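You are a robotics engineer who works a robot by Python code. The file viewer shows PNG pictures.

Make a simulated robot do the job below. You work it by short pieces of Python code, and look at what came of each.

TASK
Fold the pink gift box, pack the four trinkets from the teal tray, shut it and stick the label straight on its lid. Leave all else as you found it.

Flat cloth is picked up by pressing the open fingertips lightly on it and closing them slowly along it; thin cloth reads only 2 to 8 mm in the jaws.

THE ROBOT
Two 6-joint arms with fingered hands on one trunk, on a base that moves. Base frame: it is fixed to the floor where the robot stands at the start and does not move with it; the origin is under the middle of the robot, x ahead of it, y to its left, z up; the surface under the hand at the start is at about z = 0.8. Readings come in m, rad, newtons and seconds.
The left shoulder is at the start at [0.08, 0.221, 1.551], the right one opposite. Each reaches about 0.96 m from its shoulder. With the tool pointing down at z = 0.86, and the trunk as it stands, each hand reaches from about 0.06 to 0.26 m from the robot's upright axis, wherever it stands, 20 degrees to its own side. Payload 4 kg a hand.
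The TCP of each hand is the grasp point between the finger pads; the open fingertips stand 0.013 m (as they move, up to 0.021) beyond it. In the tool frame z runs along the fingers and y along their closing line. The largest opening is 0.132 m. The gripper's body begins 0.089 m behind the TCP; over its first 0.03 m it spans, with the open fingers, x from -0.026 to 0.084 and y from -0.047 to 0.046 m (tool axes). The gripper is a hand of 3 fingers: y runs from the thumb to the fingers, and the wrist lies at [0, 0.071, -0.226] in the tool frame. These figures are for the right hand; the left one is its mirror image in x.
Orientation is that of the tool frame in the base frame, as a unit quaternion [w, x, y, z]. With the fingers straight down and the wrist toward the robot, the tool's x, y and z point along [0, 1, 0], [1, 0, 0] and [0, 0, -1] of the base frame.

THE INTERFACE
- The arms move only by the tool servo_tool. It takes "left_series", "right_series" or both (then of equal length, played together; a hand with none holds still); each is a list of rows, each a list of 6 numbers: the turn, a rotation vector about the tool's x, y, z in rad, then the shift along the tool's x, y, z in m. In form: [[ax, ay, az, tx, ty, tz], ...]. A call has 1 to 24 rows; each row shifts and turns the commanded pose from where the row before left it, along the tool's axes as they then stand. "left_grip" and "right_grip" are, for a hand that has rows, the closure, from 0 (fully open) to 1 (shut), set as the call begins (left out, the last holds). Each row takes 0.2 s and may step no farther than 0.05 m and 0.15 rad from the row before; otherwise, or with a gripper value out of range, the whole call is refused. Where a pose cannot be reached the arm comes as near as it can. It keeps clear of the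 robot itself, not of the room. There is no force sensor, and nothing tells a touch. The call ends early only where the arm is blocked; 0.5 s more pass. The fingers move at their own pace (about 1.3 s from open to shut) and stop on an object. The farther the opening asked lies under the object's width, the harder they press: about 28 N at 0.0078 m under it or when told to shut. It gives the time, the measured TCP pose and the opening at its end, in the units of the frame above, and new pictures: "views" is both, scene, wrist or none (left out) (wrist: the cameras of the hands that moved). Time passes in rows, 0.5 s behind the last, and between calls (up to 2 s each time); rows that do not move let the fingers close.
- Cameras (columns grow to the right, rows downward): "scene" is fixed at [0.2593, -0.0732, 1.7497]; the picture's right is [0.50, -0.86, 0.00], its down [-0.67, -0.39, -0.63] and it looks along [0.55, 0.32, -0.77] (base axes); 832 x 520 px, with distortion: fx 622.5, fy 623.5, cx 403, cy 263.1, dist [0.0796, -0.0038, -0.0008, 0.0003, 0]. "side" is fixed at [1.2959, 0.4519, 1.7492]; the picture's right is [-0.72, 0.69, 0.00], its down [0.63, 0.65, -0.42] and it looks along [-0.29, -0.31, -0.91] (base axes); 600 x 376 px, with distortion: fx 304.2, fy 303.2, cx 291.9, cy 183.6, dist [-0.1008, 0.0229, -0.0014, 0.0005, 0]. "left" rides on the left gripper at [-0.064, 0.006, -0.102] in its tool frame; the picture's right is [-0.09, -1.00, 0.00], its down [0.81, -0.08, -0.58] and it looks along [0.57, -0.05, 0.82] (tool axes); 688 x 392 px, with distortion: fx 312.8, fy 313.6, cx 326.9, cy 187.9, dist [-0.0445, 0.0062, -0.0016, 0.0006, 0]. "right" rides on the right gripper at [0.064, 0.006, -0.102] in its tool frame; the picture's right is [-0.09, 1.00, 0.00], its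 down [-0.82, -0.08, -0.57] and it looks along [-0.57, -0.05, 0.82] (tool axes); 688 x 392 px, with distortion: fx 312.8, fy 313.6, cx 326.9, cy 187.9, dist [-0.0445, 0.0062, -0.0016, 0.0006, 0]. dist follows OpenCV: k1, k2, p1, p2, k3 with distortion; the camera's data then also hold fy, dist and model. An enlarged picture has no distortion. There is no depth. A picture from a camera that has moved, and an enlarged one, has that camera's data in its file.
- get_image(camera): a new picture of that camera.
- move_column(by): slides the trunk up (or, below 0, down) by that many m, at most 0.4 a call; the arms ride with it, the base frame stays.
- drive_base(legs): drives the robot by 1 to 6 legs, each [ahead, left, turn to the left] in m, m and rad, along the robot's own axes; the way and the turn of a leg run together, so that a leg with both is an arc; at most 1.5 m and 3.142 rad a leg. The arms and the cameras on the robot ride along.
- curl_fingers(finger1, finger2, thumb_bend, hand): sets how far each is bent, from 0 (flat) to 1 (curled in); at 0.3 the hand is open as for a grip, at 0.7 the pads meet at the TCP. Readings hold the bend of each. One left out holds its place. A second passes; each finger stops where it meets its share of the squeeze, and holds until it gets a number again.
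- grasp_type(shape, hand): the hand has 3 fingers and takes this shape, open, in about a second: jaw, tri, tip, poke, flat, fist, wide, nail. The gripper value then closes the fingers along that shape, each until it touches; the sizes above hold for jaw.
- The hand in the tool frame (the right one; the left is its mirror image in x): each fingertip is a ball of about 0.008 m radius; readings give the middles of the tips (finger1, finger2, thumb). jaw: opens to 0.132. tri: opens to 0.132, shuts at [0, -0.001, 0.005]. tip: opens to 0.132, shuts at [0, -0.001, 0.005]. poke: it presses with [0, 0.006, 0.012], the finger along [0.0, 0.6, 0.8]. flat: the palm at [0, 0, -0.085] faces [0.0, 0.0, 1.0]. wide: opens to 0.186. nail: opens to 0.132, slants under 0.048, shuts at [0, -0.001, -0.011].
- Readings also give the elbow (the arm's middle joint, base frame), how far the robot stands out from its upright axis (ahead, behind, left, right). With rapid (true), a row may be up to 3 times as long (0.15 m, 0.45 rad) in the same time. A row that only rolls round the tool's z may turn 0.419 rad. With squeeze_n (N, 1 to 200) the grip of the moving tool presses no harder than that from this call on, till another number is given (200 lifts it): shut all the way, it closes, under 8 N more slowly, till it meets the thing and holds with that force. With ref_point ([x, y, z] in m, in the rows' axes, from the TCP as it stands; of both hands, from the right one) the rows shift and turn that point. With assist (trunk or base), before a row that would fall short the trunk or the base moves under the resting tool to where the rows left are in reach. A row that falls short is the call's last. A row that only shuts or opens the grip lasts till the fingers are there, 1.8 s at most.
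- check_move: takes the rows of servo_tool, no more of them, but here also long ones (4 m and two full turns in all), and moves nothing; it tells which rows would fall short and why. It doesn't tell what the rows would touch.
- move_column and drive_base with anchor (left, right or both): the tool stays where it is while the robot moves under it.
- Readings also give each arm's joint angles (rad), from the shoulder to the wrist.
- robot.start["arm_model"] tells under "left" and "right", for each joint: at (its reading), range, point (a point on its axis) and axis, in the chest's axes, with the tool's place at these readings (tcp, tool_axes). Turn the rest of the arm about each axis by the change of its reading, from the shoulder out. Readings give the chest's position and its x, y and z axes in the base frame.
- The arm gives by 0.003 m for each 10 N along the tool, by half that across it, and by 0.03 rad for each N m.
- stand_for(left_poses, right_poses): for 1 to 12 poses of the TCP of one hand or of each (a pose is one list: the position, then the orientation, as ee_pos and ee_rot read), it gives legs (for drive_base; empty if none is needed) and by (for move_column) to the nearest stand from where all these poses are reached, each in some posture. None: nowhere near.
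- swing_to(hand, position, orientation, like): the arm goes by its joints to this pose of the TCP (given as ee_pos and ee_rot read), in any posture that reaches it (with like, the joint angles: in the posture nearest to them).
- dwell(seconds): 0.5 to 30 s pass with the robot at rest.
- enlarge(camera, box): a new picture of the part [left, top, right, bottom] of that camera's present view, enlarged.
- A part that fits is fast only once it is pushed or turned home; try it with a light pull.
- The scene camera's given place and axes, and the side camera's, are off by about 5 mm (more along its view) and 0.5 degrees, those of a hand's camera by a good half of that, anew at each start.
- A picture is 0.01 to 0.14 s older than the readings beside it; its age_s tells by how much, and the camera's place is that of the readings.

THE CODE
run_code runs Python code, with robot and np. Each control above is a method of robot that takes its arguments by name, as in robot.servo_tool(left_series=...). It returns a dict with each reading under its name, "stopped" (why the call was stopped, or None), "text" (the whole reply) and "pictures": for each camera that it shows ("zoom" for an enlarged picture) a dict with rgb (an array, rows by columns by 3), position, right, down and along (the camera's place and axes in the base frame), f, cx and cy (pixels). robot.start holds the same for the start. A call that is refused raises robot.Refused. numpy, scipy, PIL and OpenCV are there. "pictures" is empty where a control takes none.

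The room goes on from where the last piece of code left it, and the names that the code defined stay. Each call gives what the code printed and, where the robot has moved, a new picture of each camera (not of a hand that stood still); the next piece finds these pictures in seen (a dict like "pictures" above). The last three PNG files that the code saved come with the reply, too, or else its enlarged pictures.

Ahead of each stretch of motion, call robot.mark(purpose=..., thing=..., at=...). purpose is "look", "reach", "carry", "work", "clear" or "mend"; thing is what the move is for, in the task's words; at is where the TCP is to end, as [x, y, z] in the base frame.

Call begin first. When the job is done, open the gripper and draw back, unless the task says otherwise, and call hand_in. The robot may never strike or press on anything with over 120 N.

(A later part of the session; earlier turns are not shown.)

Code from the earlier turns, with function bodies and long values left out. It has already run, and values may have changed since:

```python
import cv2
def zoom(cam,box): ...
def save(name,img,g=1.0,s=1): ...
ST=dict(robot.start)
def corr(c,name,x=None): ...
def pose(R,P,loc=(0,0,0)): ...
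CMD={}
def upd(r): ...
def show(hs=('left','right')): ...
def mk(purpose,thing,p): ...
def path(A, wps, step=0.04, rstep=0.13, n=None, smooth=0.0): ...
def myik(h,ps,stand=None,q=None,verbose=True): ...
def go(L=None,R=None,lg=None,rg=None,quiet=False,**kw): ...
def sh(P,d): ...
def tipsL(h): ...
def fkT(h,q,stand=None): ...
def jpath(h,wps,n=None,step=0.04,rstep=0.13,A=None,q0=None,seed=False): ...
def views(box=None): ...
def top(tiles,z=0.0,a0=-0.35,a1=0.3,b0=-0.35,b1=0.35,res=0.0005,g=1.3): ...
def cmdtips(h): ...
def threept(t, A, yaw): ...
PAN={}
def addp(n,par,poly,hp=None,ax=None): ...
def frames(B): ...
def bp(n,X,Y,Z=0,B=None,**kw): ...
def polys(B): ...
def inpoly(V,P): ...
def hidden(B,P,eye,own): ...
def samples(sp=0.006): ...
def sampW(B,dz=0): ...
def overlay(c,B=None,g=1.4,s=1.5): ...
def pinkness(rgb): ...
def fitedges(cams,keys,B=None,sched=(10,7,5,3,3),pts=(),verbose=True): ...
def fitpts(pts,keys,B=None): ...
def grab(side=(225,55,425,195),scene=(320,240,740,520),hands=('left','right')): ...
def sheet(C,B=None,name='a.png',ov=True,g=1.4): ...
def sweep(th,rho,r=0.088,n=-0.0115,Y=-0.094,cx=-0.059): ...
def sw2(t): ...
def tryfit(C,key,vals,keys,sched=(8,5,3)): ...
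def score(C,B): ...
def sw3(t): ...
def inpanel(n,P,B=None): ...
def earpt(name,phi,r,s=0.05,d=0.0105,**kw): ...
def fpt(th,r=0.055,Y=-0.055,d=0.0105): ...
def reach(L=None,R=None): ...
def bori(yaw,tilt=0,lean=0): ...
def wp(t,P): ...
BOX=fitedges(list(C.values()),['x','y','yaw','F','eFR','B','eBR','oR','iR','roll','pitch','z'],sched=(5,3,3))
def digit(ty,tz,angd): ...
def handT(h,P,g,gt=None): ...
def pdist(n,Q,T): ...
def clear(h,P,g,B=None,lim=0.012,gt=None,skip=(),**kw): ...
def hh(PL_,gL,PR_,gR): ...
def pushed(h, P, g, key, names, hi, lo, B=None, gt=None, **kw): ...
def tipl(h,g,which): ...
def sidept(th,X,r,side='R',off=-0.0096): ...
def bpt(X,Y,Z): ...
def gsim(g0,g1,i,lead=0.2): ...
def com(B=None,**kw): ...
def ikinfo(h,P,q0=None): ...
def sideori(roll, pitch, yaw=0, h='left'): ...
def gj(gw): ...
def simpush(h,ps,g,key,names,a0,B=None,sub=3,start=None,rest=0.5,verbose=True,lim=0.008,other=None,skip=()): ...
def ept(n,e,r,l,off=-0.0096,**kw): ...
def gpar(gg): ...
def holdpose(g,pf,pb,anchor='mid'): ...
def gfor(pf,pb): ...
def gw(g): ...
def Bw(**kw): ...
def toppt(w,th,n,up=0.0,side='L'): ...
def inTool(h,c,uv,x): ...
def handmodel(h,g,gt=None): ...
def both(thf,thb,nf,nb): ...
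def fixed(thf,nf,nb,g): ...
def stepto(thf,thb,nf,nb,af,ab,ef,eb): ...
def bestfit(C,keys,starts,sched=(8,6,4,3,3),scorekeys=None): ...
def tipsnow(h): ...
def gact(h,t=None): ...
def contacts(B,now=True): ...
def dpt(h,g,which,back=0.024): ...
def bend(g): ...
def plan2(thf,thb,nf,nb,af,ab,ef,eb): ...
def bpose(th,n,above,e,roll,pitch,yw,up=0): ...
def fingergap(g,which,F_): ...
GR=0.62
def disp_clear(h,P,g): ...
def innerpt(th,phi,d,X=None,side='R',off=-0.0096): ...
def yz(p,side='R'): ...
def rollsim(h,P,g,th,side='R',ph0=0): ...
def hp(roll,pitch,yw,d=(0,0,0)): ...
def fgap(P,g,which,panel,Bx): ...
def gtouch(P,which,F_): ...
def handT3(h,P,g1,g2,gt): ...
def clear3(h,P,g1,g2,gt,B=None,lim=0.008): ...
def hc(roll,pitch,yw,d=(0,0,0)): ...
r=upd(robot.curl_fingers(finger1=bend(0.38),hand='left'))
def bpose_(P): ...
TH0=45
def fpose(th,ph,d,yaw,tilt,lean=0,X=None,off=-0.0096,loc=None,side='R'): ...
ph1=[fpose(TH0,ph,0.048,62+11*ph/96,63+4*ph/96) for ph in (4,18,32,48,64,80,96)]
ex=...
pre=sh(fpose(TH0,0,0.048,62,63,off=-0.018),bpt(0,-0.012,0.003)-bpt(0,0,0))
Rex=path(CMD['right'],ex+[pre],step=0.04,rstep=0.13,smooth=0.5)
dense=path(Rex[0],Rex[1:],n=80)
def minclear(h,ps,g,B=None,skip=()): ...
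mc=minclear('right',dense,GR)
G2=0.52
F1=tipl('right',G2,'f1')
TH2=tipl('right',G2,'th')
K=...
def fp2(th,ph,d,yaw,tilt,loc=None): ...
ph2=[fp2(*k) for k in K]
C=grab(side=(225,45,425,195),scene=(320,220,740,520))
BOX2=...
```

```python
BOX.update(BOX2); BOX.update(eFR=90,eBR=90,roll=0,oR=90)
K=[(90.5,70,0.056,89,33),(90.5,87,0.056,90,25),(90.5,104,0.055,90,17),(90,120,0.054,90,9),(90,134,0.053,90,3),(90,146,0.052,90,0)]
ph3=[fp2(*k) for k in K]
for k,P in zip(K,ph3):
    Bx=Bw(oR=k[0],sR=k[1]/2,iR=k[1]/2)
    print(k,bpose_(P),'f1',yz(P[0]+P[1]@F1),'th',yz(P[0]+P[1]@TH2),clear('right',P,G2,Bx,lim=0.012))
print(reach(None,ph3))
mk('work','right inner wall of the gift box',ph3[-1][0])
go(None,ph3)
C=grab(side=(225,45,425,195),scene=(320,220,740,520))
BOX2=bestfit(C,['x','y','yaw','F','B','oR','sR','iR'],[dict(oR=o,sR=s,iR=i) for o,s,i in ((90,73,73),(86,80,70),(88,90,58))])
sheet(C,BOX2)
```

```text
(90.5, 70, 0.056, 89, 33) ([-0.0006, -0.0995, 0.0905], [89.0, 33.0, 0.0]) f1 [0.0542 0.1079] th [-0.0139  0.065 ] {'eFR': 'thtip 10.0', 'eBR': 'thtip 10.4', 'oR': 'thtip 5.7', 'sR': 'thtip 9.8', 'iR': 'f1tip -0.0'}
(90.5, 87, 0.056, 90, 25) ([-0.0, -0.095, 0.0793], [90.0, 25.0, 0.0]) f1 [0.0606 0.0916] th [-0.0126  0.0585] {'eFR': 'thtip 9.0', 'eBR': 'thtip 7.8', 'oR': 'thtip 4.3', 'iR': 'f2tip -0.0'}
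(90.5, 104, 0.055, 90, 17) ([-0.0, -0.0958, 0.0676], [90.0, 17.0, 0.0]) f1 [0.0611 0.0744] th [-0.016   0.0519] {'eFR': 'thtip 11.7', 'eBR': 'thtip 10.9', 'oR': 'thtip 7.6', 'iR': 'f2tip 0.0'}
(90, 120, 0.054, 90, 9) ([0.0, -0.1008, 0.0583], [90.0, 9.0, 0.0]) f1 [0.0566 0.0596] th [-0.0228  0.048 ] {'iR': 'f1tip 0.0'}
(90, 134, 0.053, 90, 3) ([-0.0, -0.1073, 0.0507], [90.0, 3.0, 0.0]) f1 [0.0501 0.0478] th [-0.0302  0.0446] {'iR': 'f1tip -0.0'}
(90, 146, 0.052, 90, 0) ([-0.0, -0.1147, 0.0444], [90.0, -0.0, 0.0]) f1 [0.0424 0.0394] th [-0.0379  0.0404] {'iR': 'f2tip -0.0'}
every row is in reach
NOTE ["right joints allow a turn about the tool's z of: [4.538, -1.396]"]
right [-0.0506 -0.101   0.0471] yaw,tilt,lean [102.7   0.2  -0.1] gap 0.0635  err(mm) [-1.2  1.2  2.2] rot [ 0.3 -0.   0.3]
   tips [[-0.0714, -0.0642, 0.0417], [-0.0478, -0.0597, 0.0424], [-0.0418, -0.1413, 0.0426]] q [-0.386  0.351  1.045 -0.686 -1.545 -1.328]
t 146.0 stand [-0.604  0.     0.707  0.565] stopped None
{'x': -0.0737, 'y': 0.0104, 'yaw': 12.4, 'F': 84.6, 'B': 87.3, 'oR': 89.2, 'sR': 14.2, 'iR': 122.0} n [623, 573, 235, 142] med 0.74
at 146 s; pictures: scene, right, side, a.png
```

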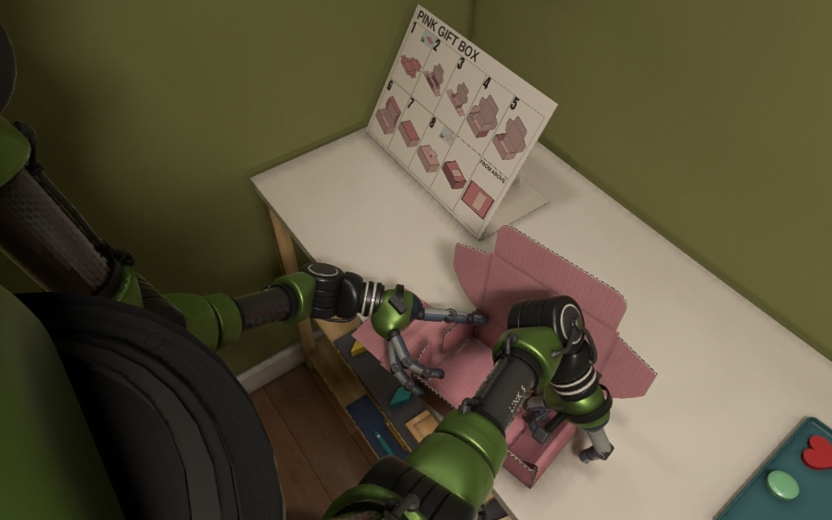

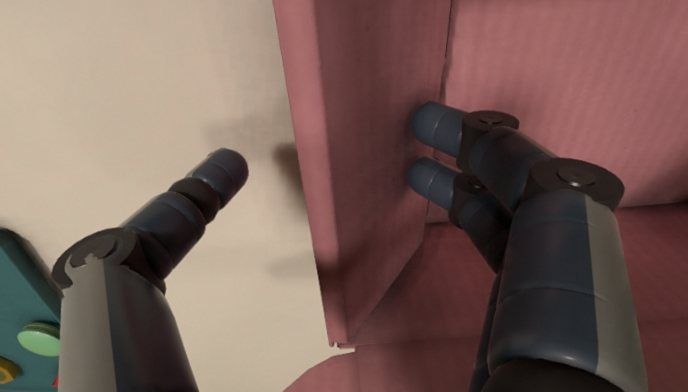

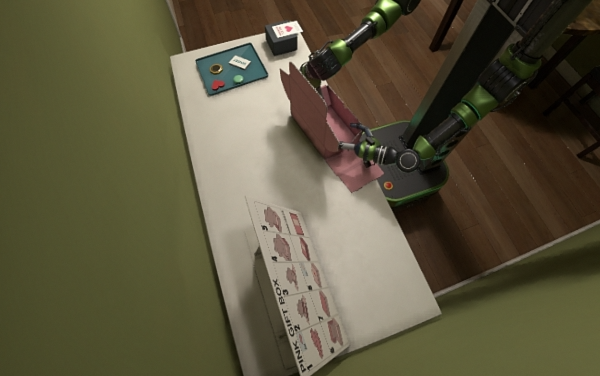

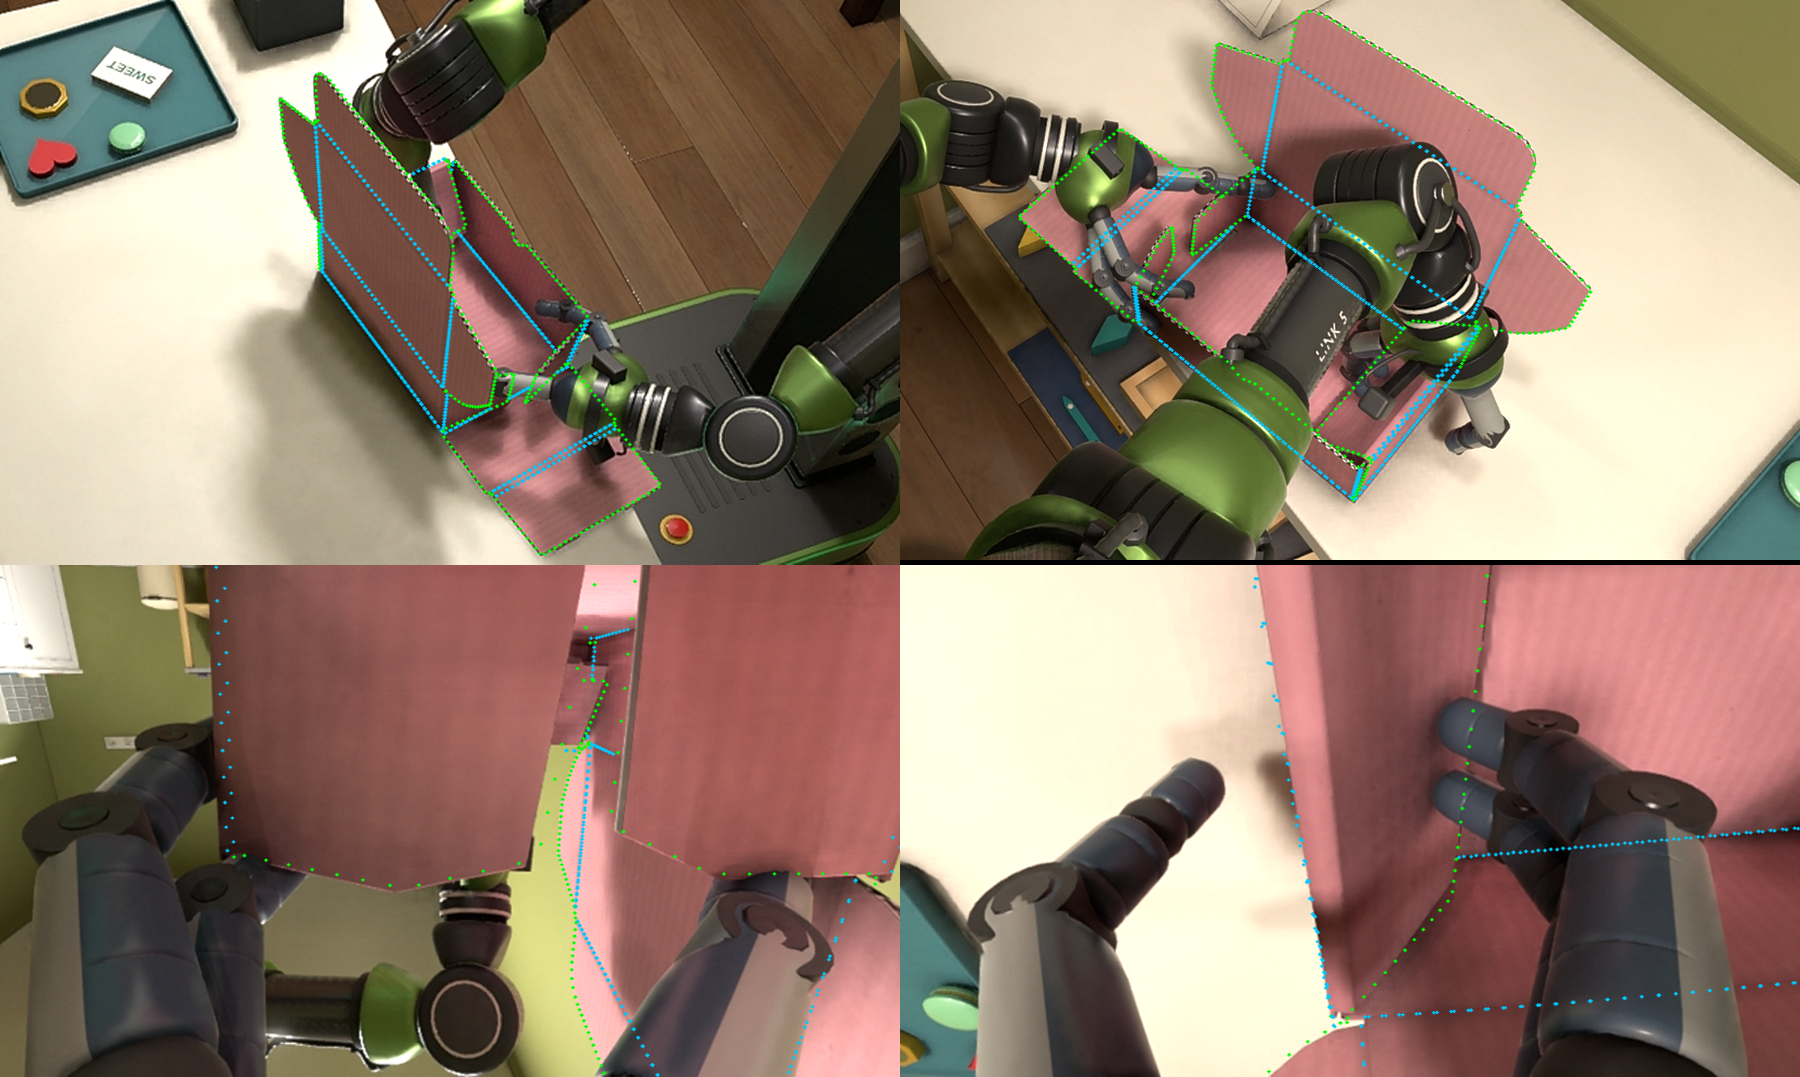

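```python
mk('work','right inner wall of the gift box',CMD['right'][0])
go(None,[sh(CMD['right'],bpt(0,-0.001,0)-bpt(0,0,0))]+[sh(CMD['right'],bpt(0,-0.001,0)-bpt(0,0,0))],rg=1.0,squeeze_n=25)
print(ST['right_fingertips'])
C=grab(side=(225,45,425,195),scene=(320,220,740,520))
BOX2=bestfit(C,['x','y','yaw','F','B','oR'],[dict(oR=90,sR=90,iR=90)])
sheet(C,BOX2)
```

```text
NOTE ["right joints allow a turn about the tool's z of: [4.538, -1.396]"]
right [-0.0495 -0.1043  0.0461] yaw,tilt,lean [102.5  -0.1  -0. ] gap 0.0288  err(mm) [-0.3 -1.1  1.2] rot [-0.1 -0.   0.1]
   tips [[-0.0684, -0.0755, 0.041], [-0.0447, -0.0705, 0.0411], [-0.048, -0.1129, 0.0426]] q [-0.382  0.353  1.042 -0.689 -1.541 -1.328]
t 149.2 stand [-0.605 -0.001  0.707  0.451] stopped None
[[0.0122, 0.0322, 0.005], [-0.012, 0.032, 0.0049], [0.0004, -0.0087, 0.0035]]
{'x': -0.0736, 'y': 0.0113, 'yaw': 12.6, 'F': 85.0, 'B': 87.3, 'oR': 89.0} n [667, 581, 259, 134] med 0.79
at 150 s; pictures: scene, right, side, a.png
```

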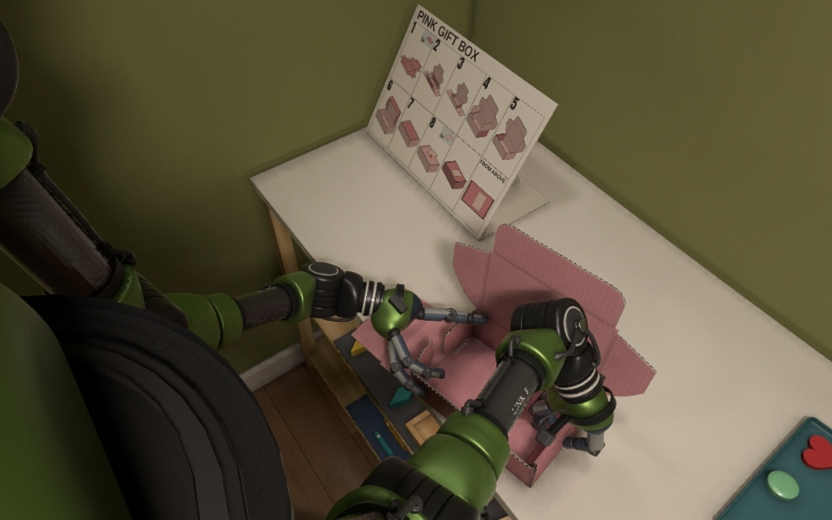

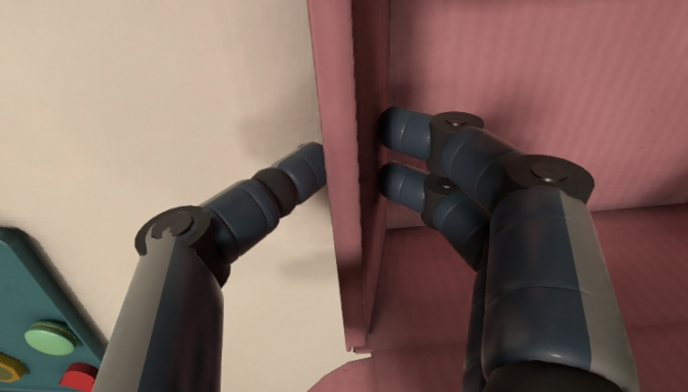

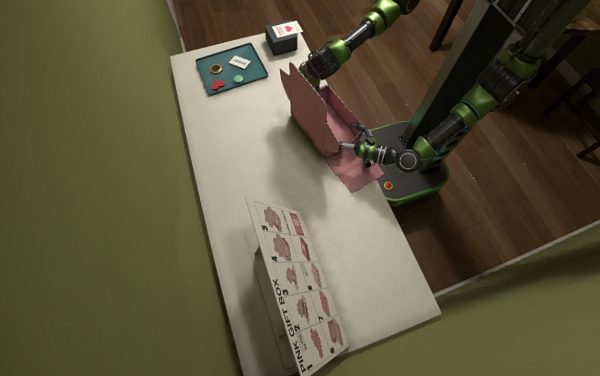

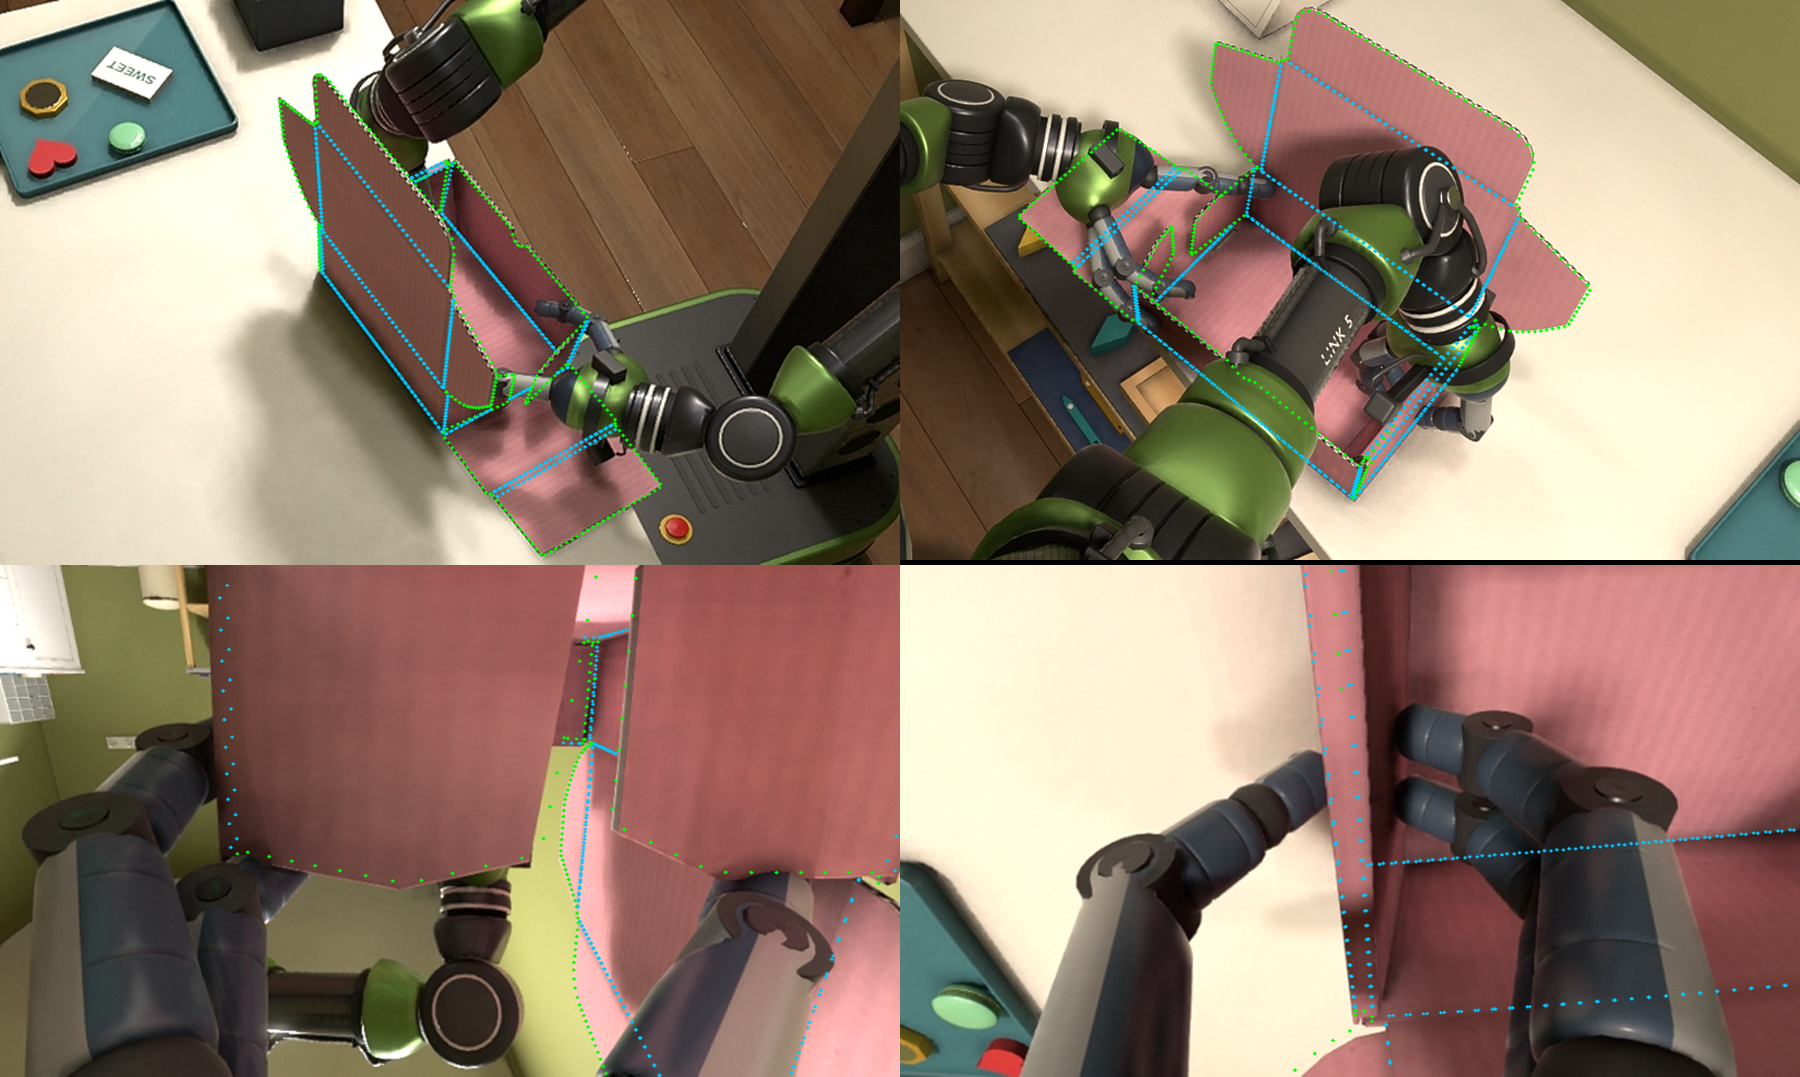

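```python
BOX.update(BOX2)
for s,i in((90,65),(75,80),(100,55)):
    Bx=fitedges([C['right'],C['side'],C['scene'],C['left']],['iR'],Bw(sR=s,iR=i),sched=(8,5,3,2))
z1=corr(zoom('right',(270,0,470,392)),'right')
z2=corr(zoom('scene',(490,400,590,500)),'scene')
z3=corr(zoom('side',(305,70,350,115)),'side')
z4=corr(zoom('left',(380,20,520,160)),'left')
ims=[cv2.resize(np.clip(z['rgb']*g_,0,255).astype(np.uint8),(int(800*z['rgb'].shape[1]/z['rgb'].shape[0]),800),interpolation=cv2.INTER_CUBIC) for z,g_ in((z1,2.2),(z2,2.0),(z3,2.0),(z4,2.2))]
save('b.png',np.hstack(ims[:2])); save('c.png',np.hstack(ims[2:]))
print(r['text'][-600:]); print({k:v for k,v in ST.items() if 'right' in k})
```

```text
{'iR': 64.9} n [137, 651, 580, 245] med 0.77
{'iR': 79.7} n [134, 650, 581, 241] med 0.76
{'iR': 54.6} n [134, 652, 582, 247] med 0.77
125, 0.8171]
right_ee_rot: [0.002, 0.108, 0.994, 0.0]
right_finger_gap: 0.0505
right_shape: jaw
right_bend: [0.54, 0.55, 0.55]
right_fingertips: [[0.0121, 0.0345, 0.0052], [-0.0125, 0.0316, 0.0052], [-0.0002, -0.0343, 0.0034]]
right_joint angles: [-0.539, 0.443, 0.0, 0.801, -0.656, -1.517, -1.115]
right_elbow: [0.4295, 0.0432, 1.1877]
trunk travel left (down, up): [-0.763, 0.077]
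robot x, y, heading: [0.2567, 0.2615, -0.426]
stands out: [0.591, 0.29, 0.349, 0.318]
chest position: [0.2554, 0.2591, 1.5106]
chest axes: [[0.9096, -0.4155, 0.0012], [0.4155, 0.9096, -0.0005], [-0.0009, 0.0009, 1.0]]
{'right_ee_pos': [0.7164, -0.0692, 0.8494], 'right_ee_rot': [0.0, 0.108, 0.994, -0.001], 'right_finger_gap': 0.0288, 'right_shape': 'jaw', 'right_bend': [0.55, 0.55, 0.68], 'right_fingertips': [[0.0122, 0.0322, 0.005], [-0.012, 0.032, 0.0049], [0.0004, -0.0087, 0.0035]], 'right_joint angles': [-0.382, 0.353, 0.0, 1.042, -0.689, -1.541, -1.328], 'right_elbow': [0.4015, 0.014, 1.1704], "right joints allow a turn about the tool's z of": [4.538, -1.396]}
at 150 s; pictures: none, as the robot has not moved
```

View b.png

```text
The path b.png is not an absolute path, it should start with `/`. Maybe you meant /b.png?
```

```python
import os; print(os.getcwd(),os.listdir('.'))
save('b.png',np.hstack(ims[:2])); save('c.png',np.hstack(ims[2:]))
```

```text
/workdir/runs/start0 ['now.json', '.link', '.new', 'a.png', '.mark', 'c.png', '.shown', 'o1.png', 'card.png', 'printed.txt', 'o2.png', 'pics', 'b.png']
at 150 s; pictures: none, as the robot has not moved
```

View /workdir/runs/start0/b.png

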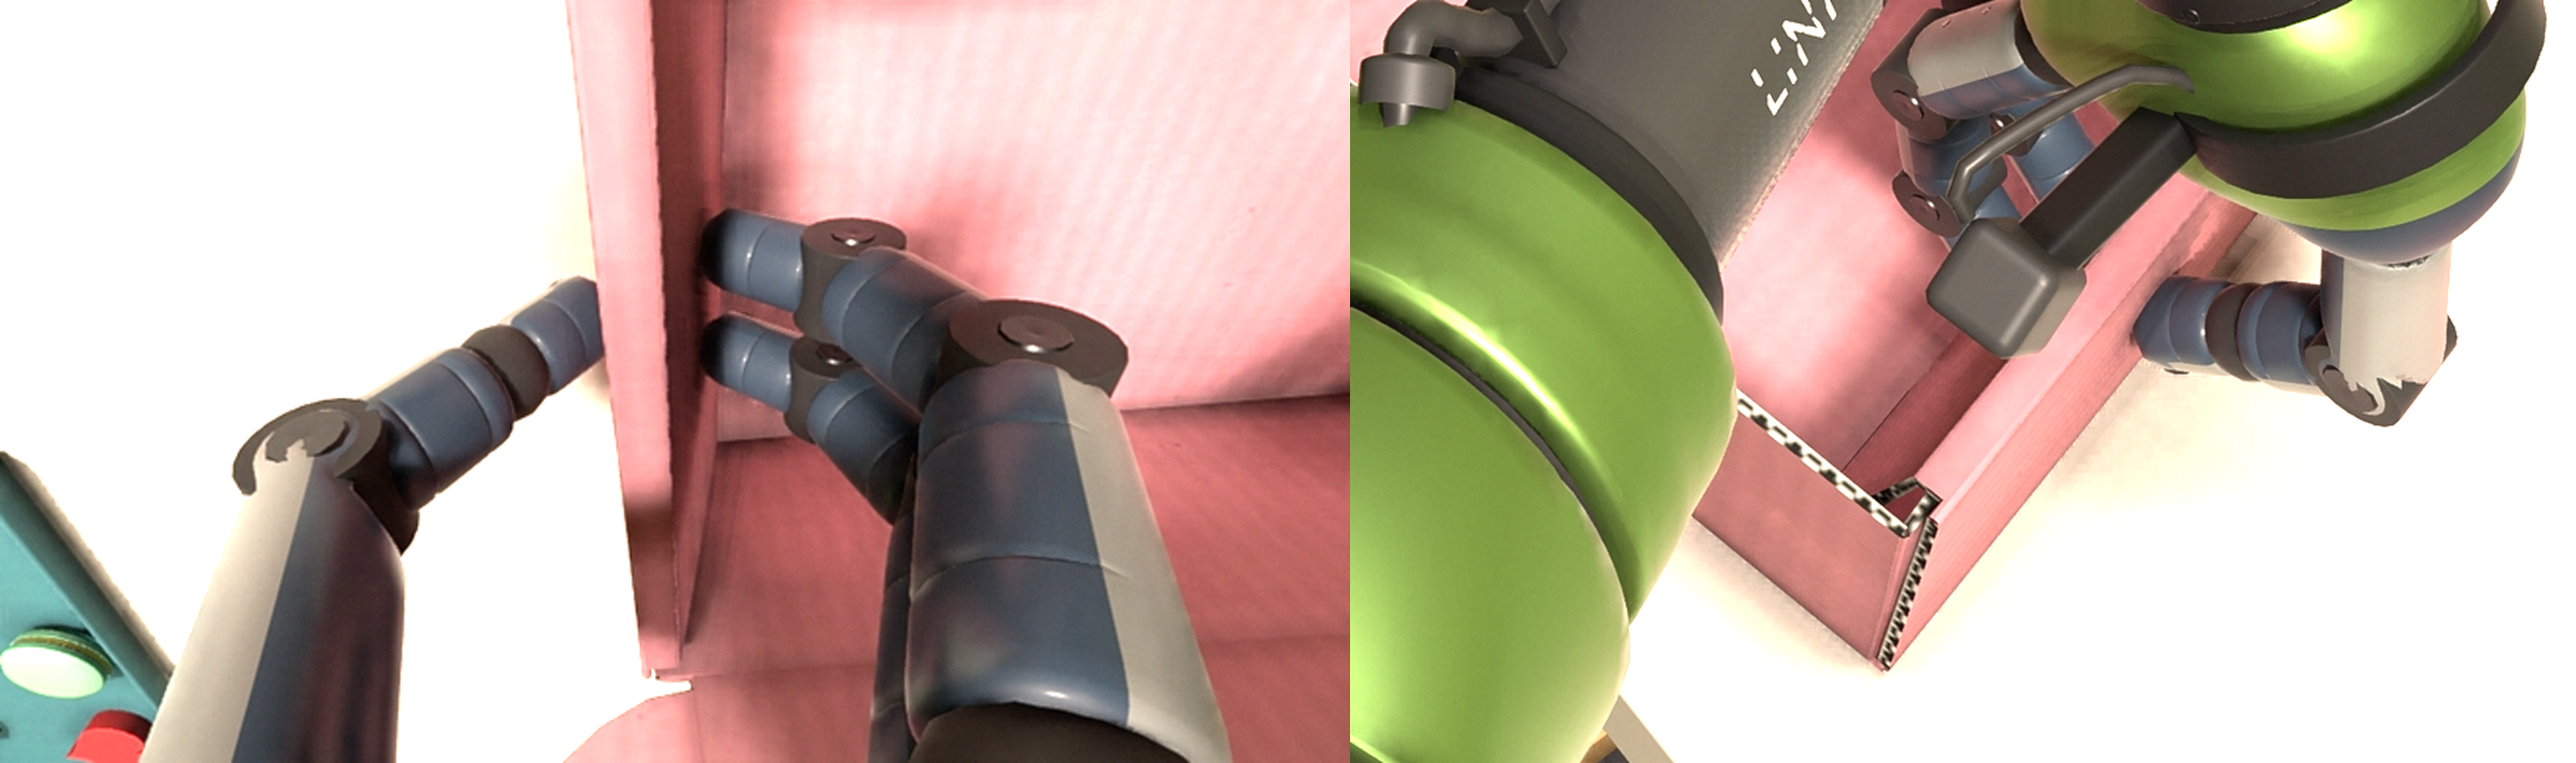

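View /workdir/runs/start0/c.png

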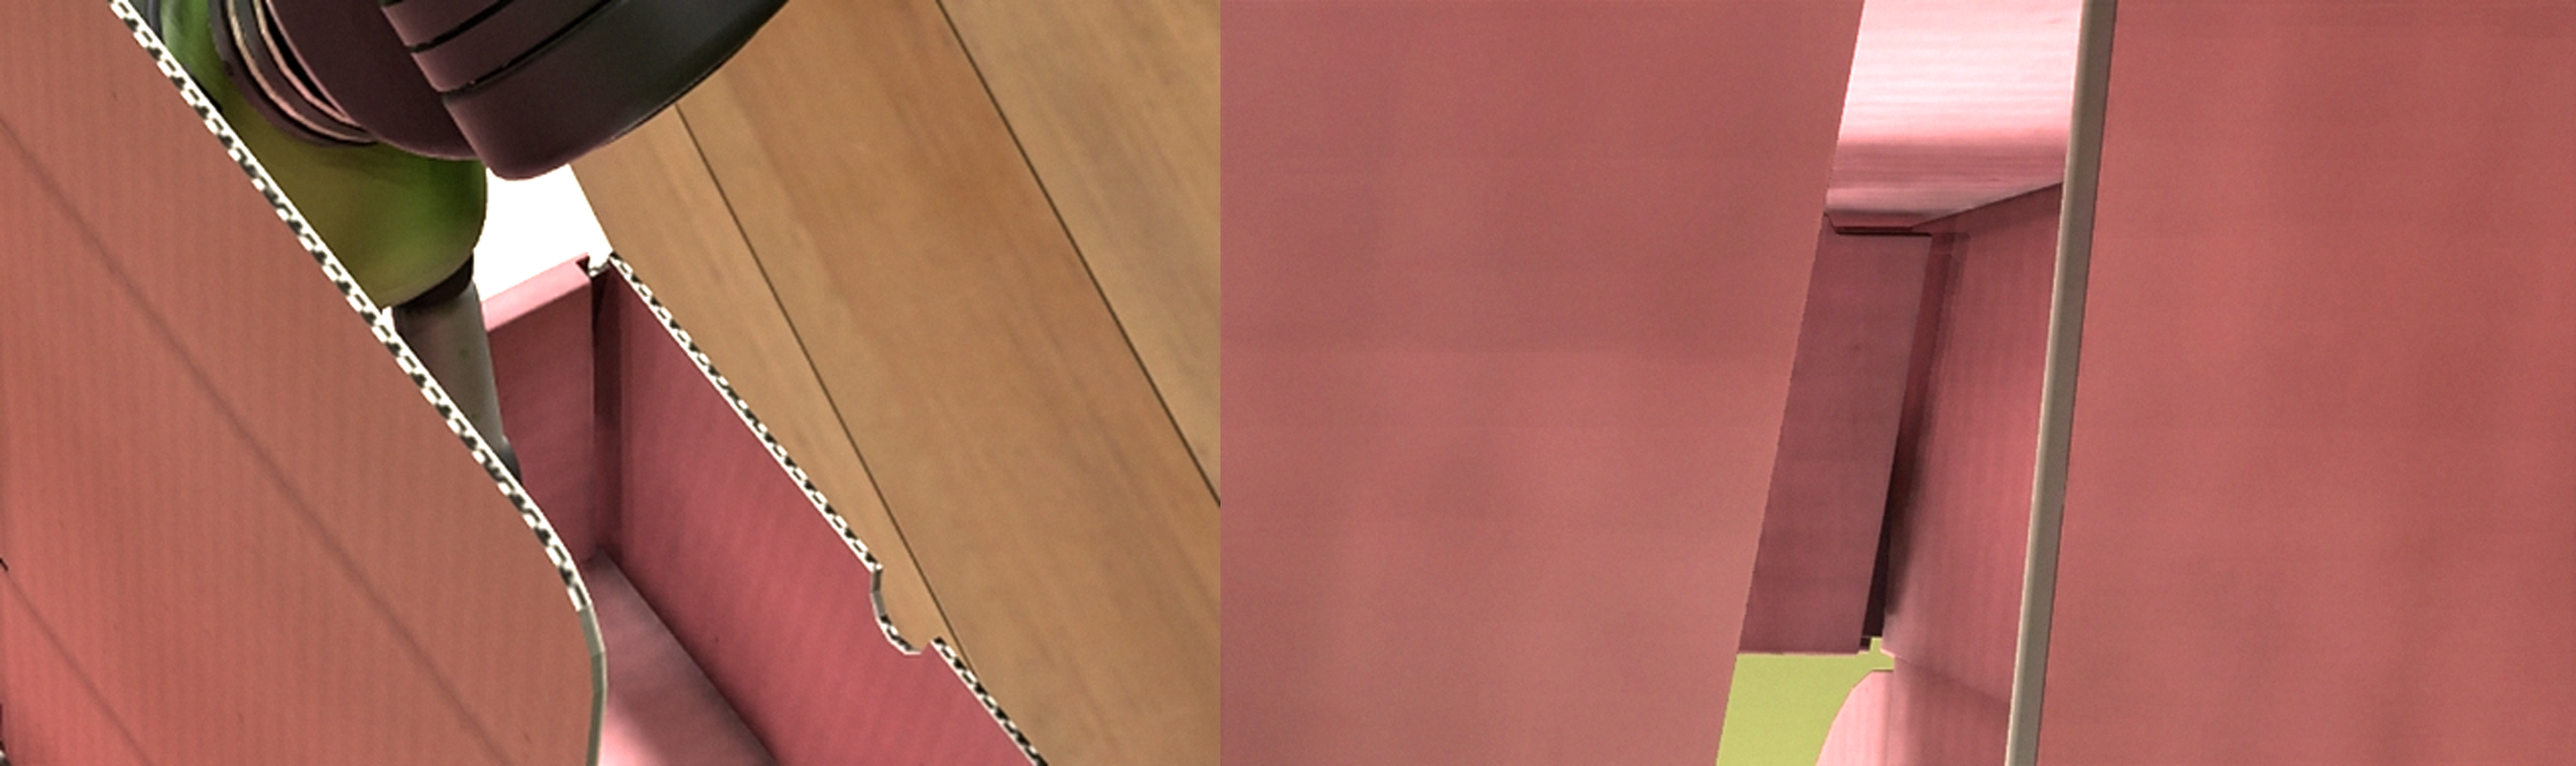

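```python
mk('work','right inner wall of the gift box',CMD['right'][0])
r=upd(robot.curl_fingers(finger1=0.70,finger2=0.70,hand='right'))
print(r['right_bend'],r['right_fingertips']); print([l for l in r['text'].split('\n') if l.split(':')[0] not in robot.start]); show()
C=grab(side=(225,45,425,195),scene=(320,220,740,520))
BOX2=bestfit(C,['x','y','yaw','F','B','oR','iR'],[dict(oR=90,sR=90,iR=i) for i in(70,80,90)])
sheet(C,BOX2)
```

```text
[0.59, 0.59, 0.71] [[0.012, 0.0252, 0.0066], [-0.0118, 0.025, 0.0069], [0.0008, -0.0067, 0.0029]]
[]
left [-0.1263  0.0892  0.0601] yaw,tilt,lean [175.2 -13.3  72.2] gap 0.1434  err(mm) [3.7 1.3 3.2] rot [ 0.4 -1.1 -0.4]
   tips [[-0.1785, 0.0801, 0.0429], [-0.1439, 0.0774, 0.0684], [-0.0268, 0.1157, 0.071]] q [ 0.236 -0.021  1.051  1.749 -0.941  2.349]
right [-0.0495 -0.1039  0.0452] yaw,tilt,lean [102.5   0.   -0.1] gap 0.019  err(mm) [-0.3 -0.8  0.3] rot [ 0.  -0.1  0.1]
   tips [[-0.0666, -0.0819, 0.0386], [-0.0433, -0.077, 0.0383], [-0.0488, -0.1107, 0.0423]] q [-0.379  0.351  1.047 -0.688 -1.541 -1.33 ]
t 151.0 stand [-0.604 -0.002  0.708  0.451] stopped None
{'x': -0.0732, 'y': 0.0114, 'yaw': 12.6, 'F': 85.1, 'B': 87.3, 'oR': 89.9, 'iR': 72.6} n [641, 602, 250, 170] med 0.77
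at 151 s; pictures: scene, right, side, a.png
```

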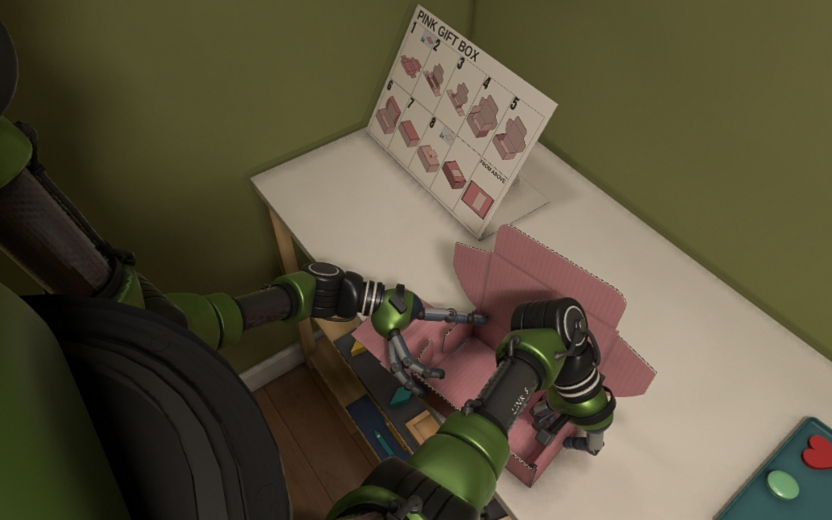

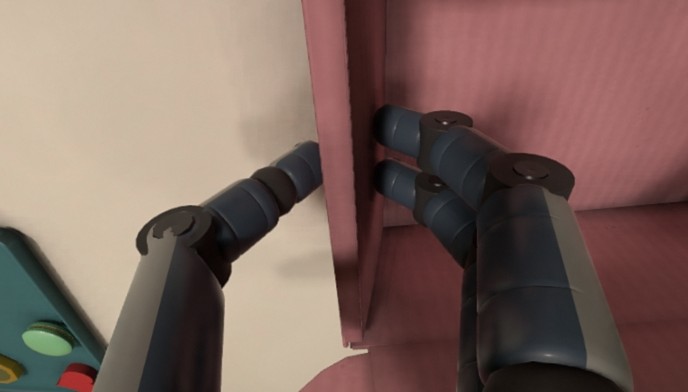

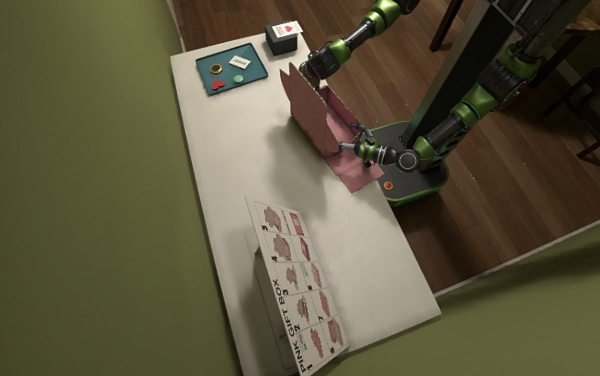

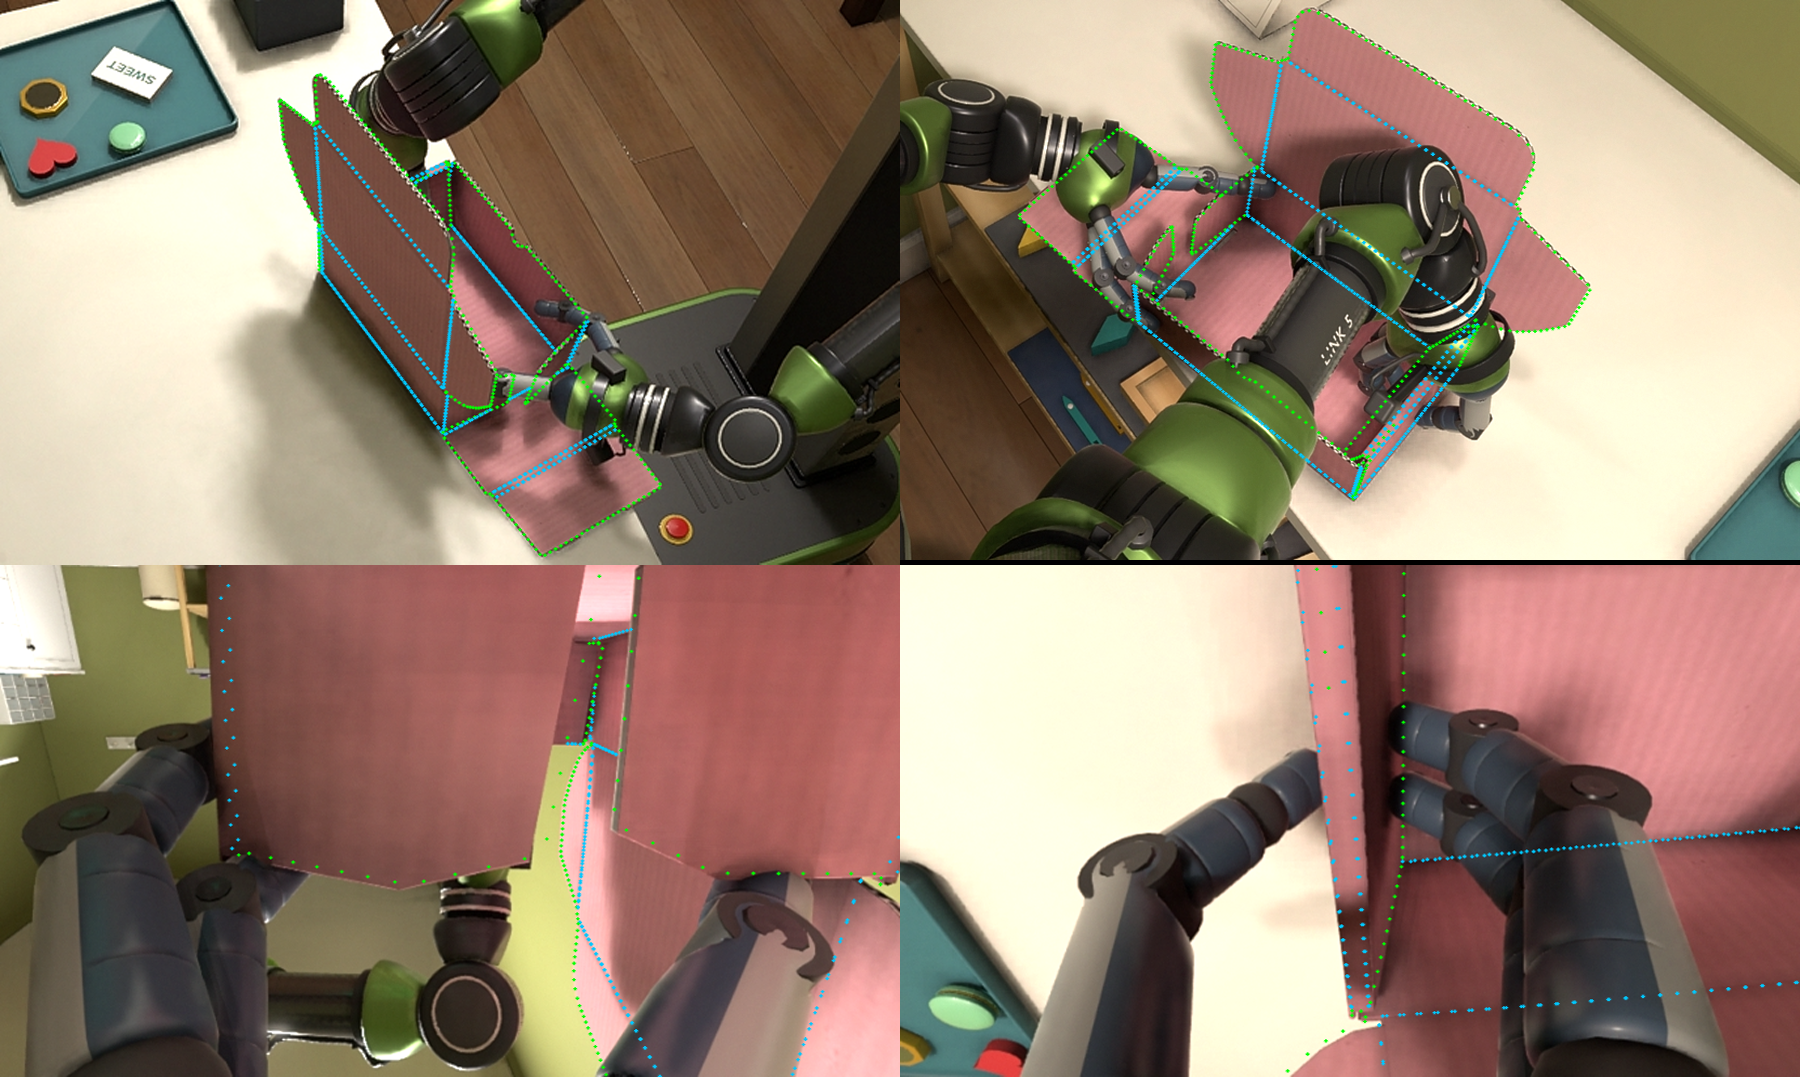

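```python
BOX.update(BOX2)
def zs(specs,name='b.png',H=520):
    ims=[]; out=[]
    for cam,box,g_ in specs:
        z=corr(zoom(cam,box),cam); out.append(z)
        ims.append(cv2.resize(np.clip(z['rgb']*g_,0,255).astype(np.uint8),(int(H*z['rgb'].shape[1]/z['rgb'].shape[0]),H),interpolation=cv2.INTER_CUBIC))
    if len(ims)%2: ims.append(np.zeros_like(ims[0]))
    R_=[np.hstack(ims[i:i+2]) for i in range(0,len(ims),2)]; w=max(x.shape[1] for x in R_)
    save(name,np.vstack([np.pad(x,((0,0),(0,w-x.shape[1]),(0,0))) for x in R_])); return out
Z=zs([('left',(420,30,490,80),2.2),('scene',(505,440,565,490),1.6),('right',(300,280,420,370),2.2),('right',(330,0,450,90),2.2)])
```

```text
at 151 s; pictures: b.png
```

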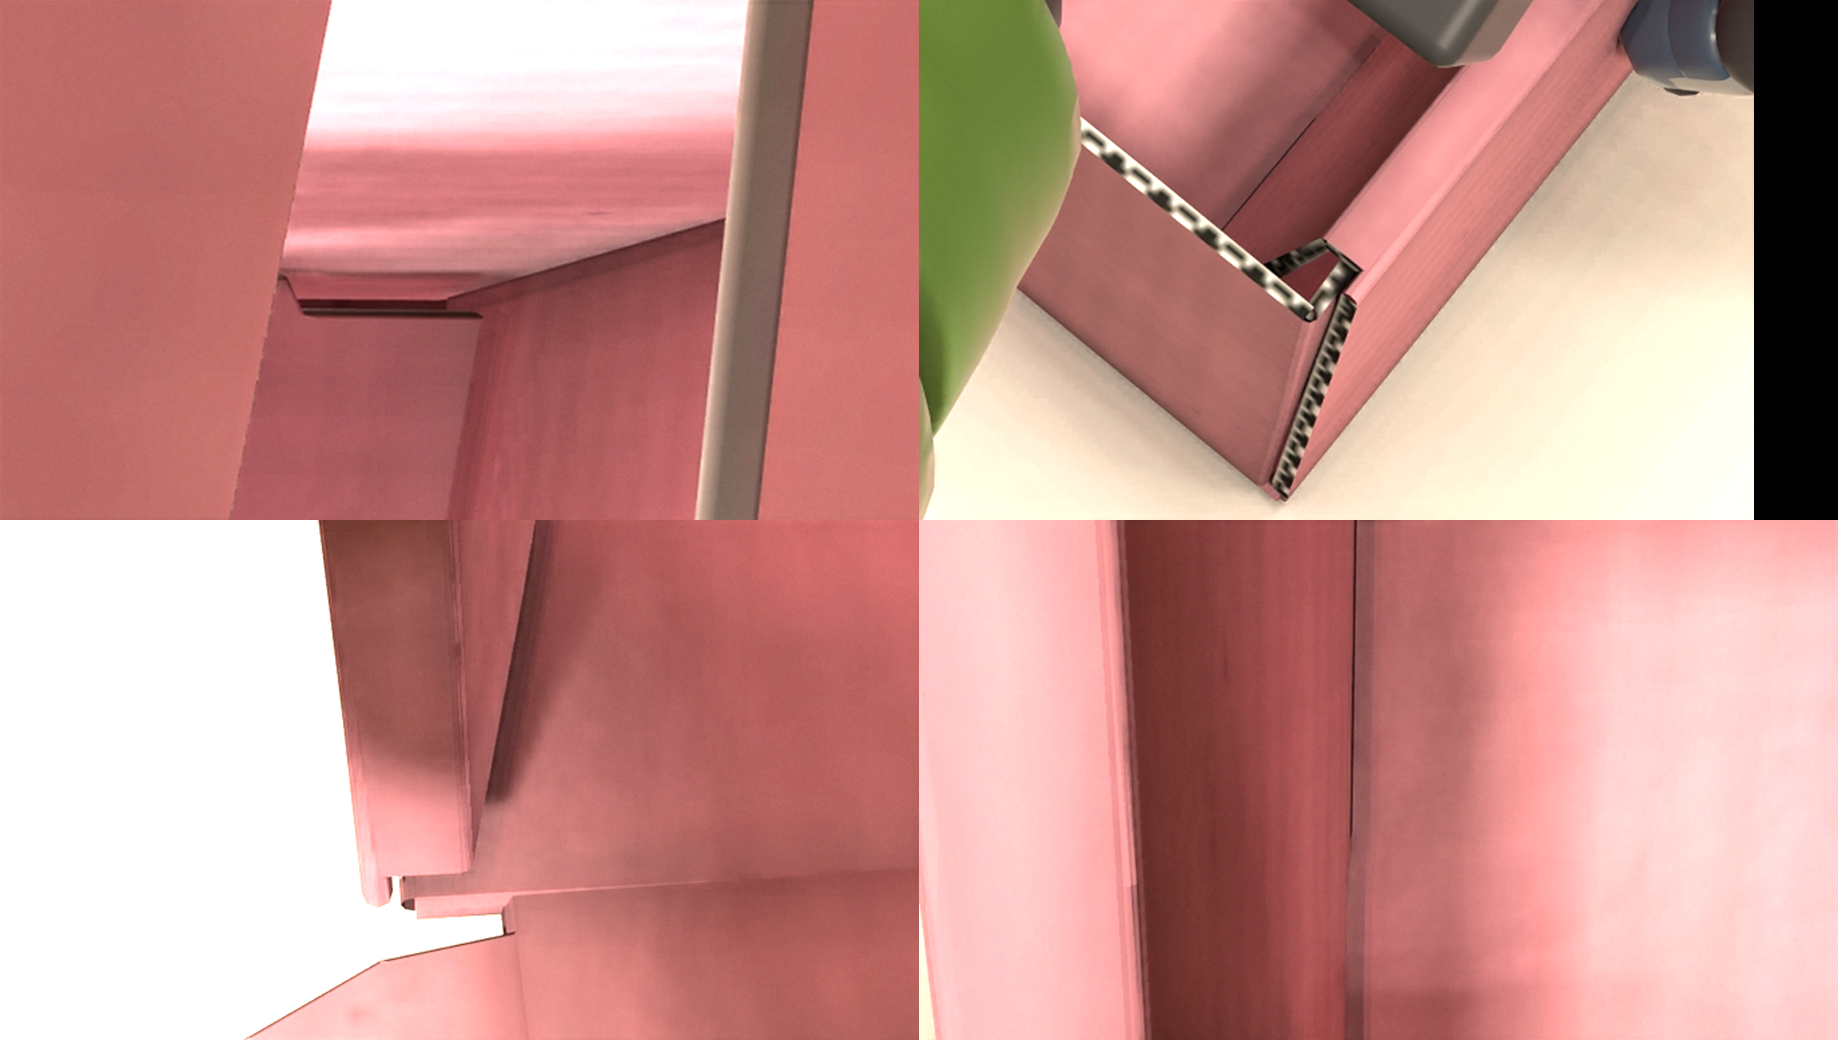

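```python
P0=CMD['right']; q=inpanel('base',P0[0]); print(q)
Plow=(bpt(q[0],q[1]+0.004,0.0195),bori(90,0))
print(clear('right',Plow,0.6,Bw(sR=90,iR=70),lim=0.01))
mk('work','right inner wall of the gift box',Plow[0])
go(None,[P0]+path(P0,[Plow],n=2),rg=0.62,squeeze_n=200)
print(ST['right_fingertips'])
go(None,[Plow],rg=1.0)
print(ST['right_bend'],ST['right_fingertips']); show(['left'])
C=grab(side=(225,45,425,195),scene=(320,220,740,520))
BOX2=bestfit(C,['x','y','yaw','F','B','oR','iR'],[dict(oR=90,sR=90,iR=i) for i in(70,80,90)])
sheet(C,BOX2)
```

```text
[-0.0015 -0.1171  0.0444]
{'base': 'f1tip 6.5', 'iR': 'f2tip 0.8', 'table': 'f1tip 9.0'}
NOTE ["right joints allow a turn about the tool's z of: [1.222, -1.396]"]
right [-0.0503 -0.0972  0.0218] yaw,tilt,lean [102.5  -0.    0. ] gap 0.0578  err(mm) [-0.2  2.1  1.8] rot [ 0.   0.  -0.1]
   tips [[-0.0701, -0.061, 0.017], [-0.0471, -0.056, 0.0158], [-0.0423, -0.1305, 0.0178]] q [-0.393  0.386  0.918 -0.688 -1.477 -1.264]
t 157.1 stand [-0.604 -0.     0.708  0.451] stopped None
[[0.0115, 0.0396, 0.0048], [-0.012, 0.0395, 0.006], [-0.0006, -0.0343, 0.004]]
NOTE ["right joints allow a turn about the tool's z of: [1.222, -1.396]"]
right [-0.0495 -0.1027  0.0214] yaw,tilt,lean [102.5  -0.2  -0. ] gap 0.022  err(mm) [ 0.6 -3.5  1.4] rot [-0.2 -0.1 -0.1]
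   tips [[-0.066, -0.0839, 0.0185], [-0.0425, -0.0778, 0.0179], [-0.0485, -0.1073, 0.0215]] q [-0.386  0.382  0.92  -0.695 -1.473 -1.265]
t 159.8 stand [-0.603 -0.002  0.708  0.451] stopped None
[0.63, 0.63, 0.79] [[0.0121, 0.022, 0.0028], [-0.0122, 0.0229, 0.0034], [0.0, -0.0047, -0.0001]]
left [-0.1259  0.0899  0.0611] yaw,tilt,lean [174.9 -13.4  72.1] gap 0.1438  err(mm) [4.1 2.  4.2] rot [ 0.6 -1.1 -0.6]
   tips [[-0.1782, 0.0811, 0.0438], [-0.1436, 0.078, 0.0698], [-0.026, 0.117, 0.0725]] q [ 0.239 -0.021  1.051  1.742 -0.946  2.351]
t 159.8 stand [-0.603 -0.002  0.708  0.451] stopped None
{'x': -0.0738, 'y': 0.0164, 'yaw': 12.7, 'F': 83.0, 'B': 87.6, 'oR': 86.7, 'iR': 95.1} n [654, 554, 230, 182] med 0.86
at 160 s; pictures: scene, right, side, a.png
```

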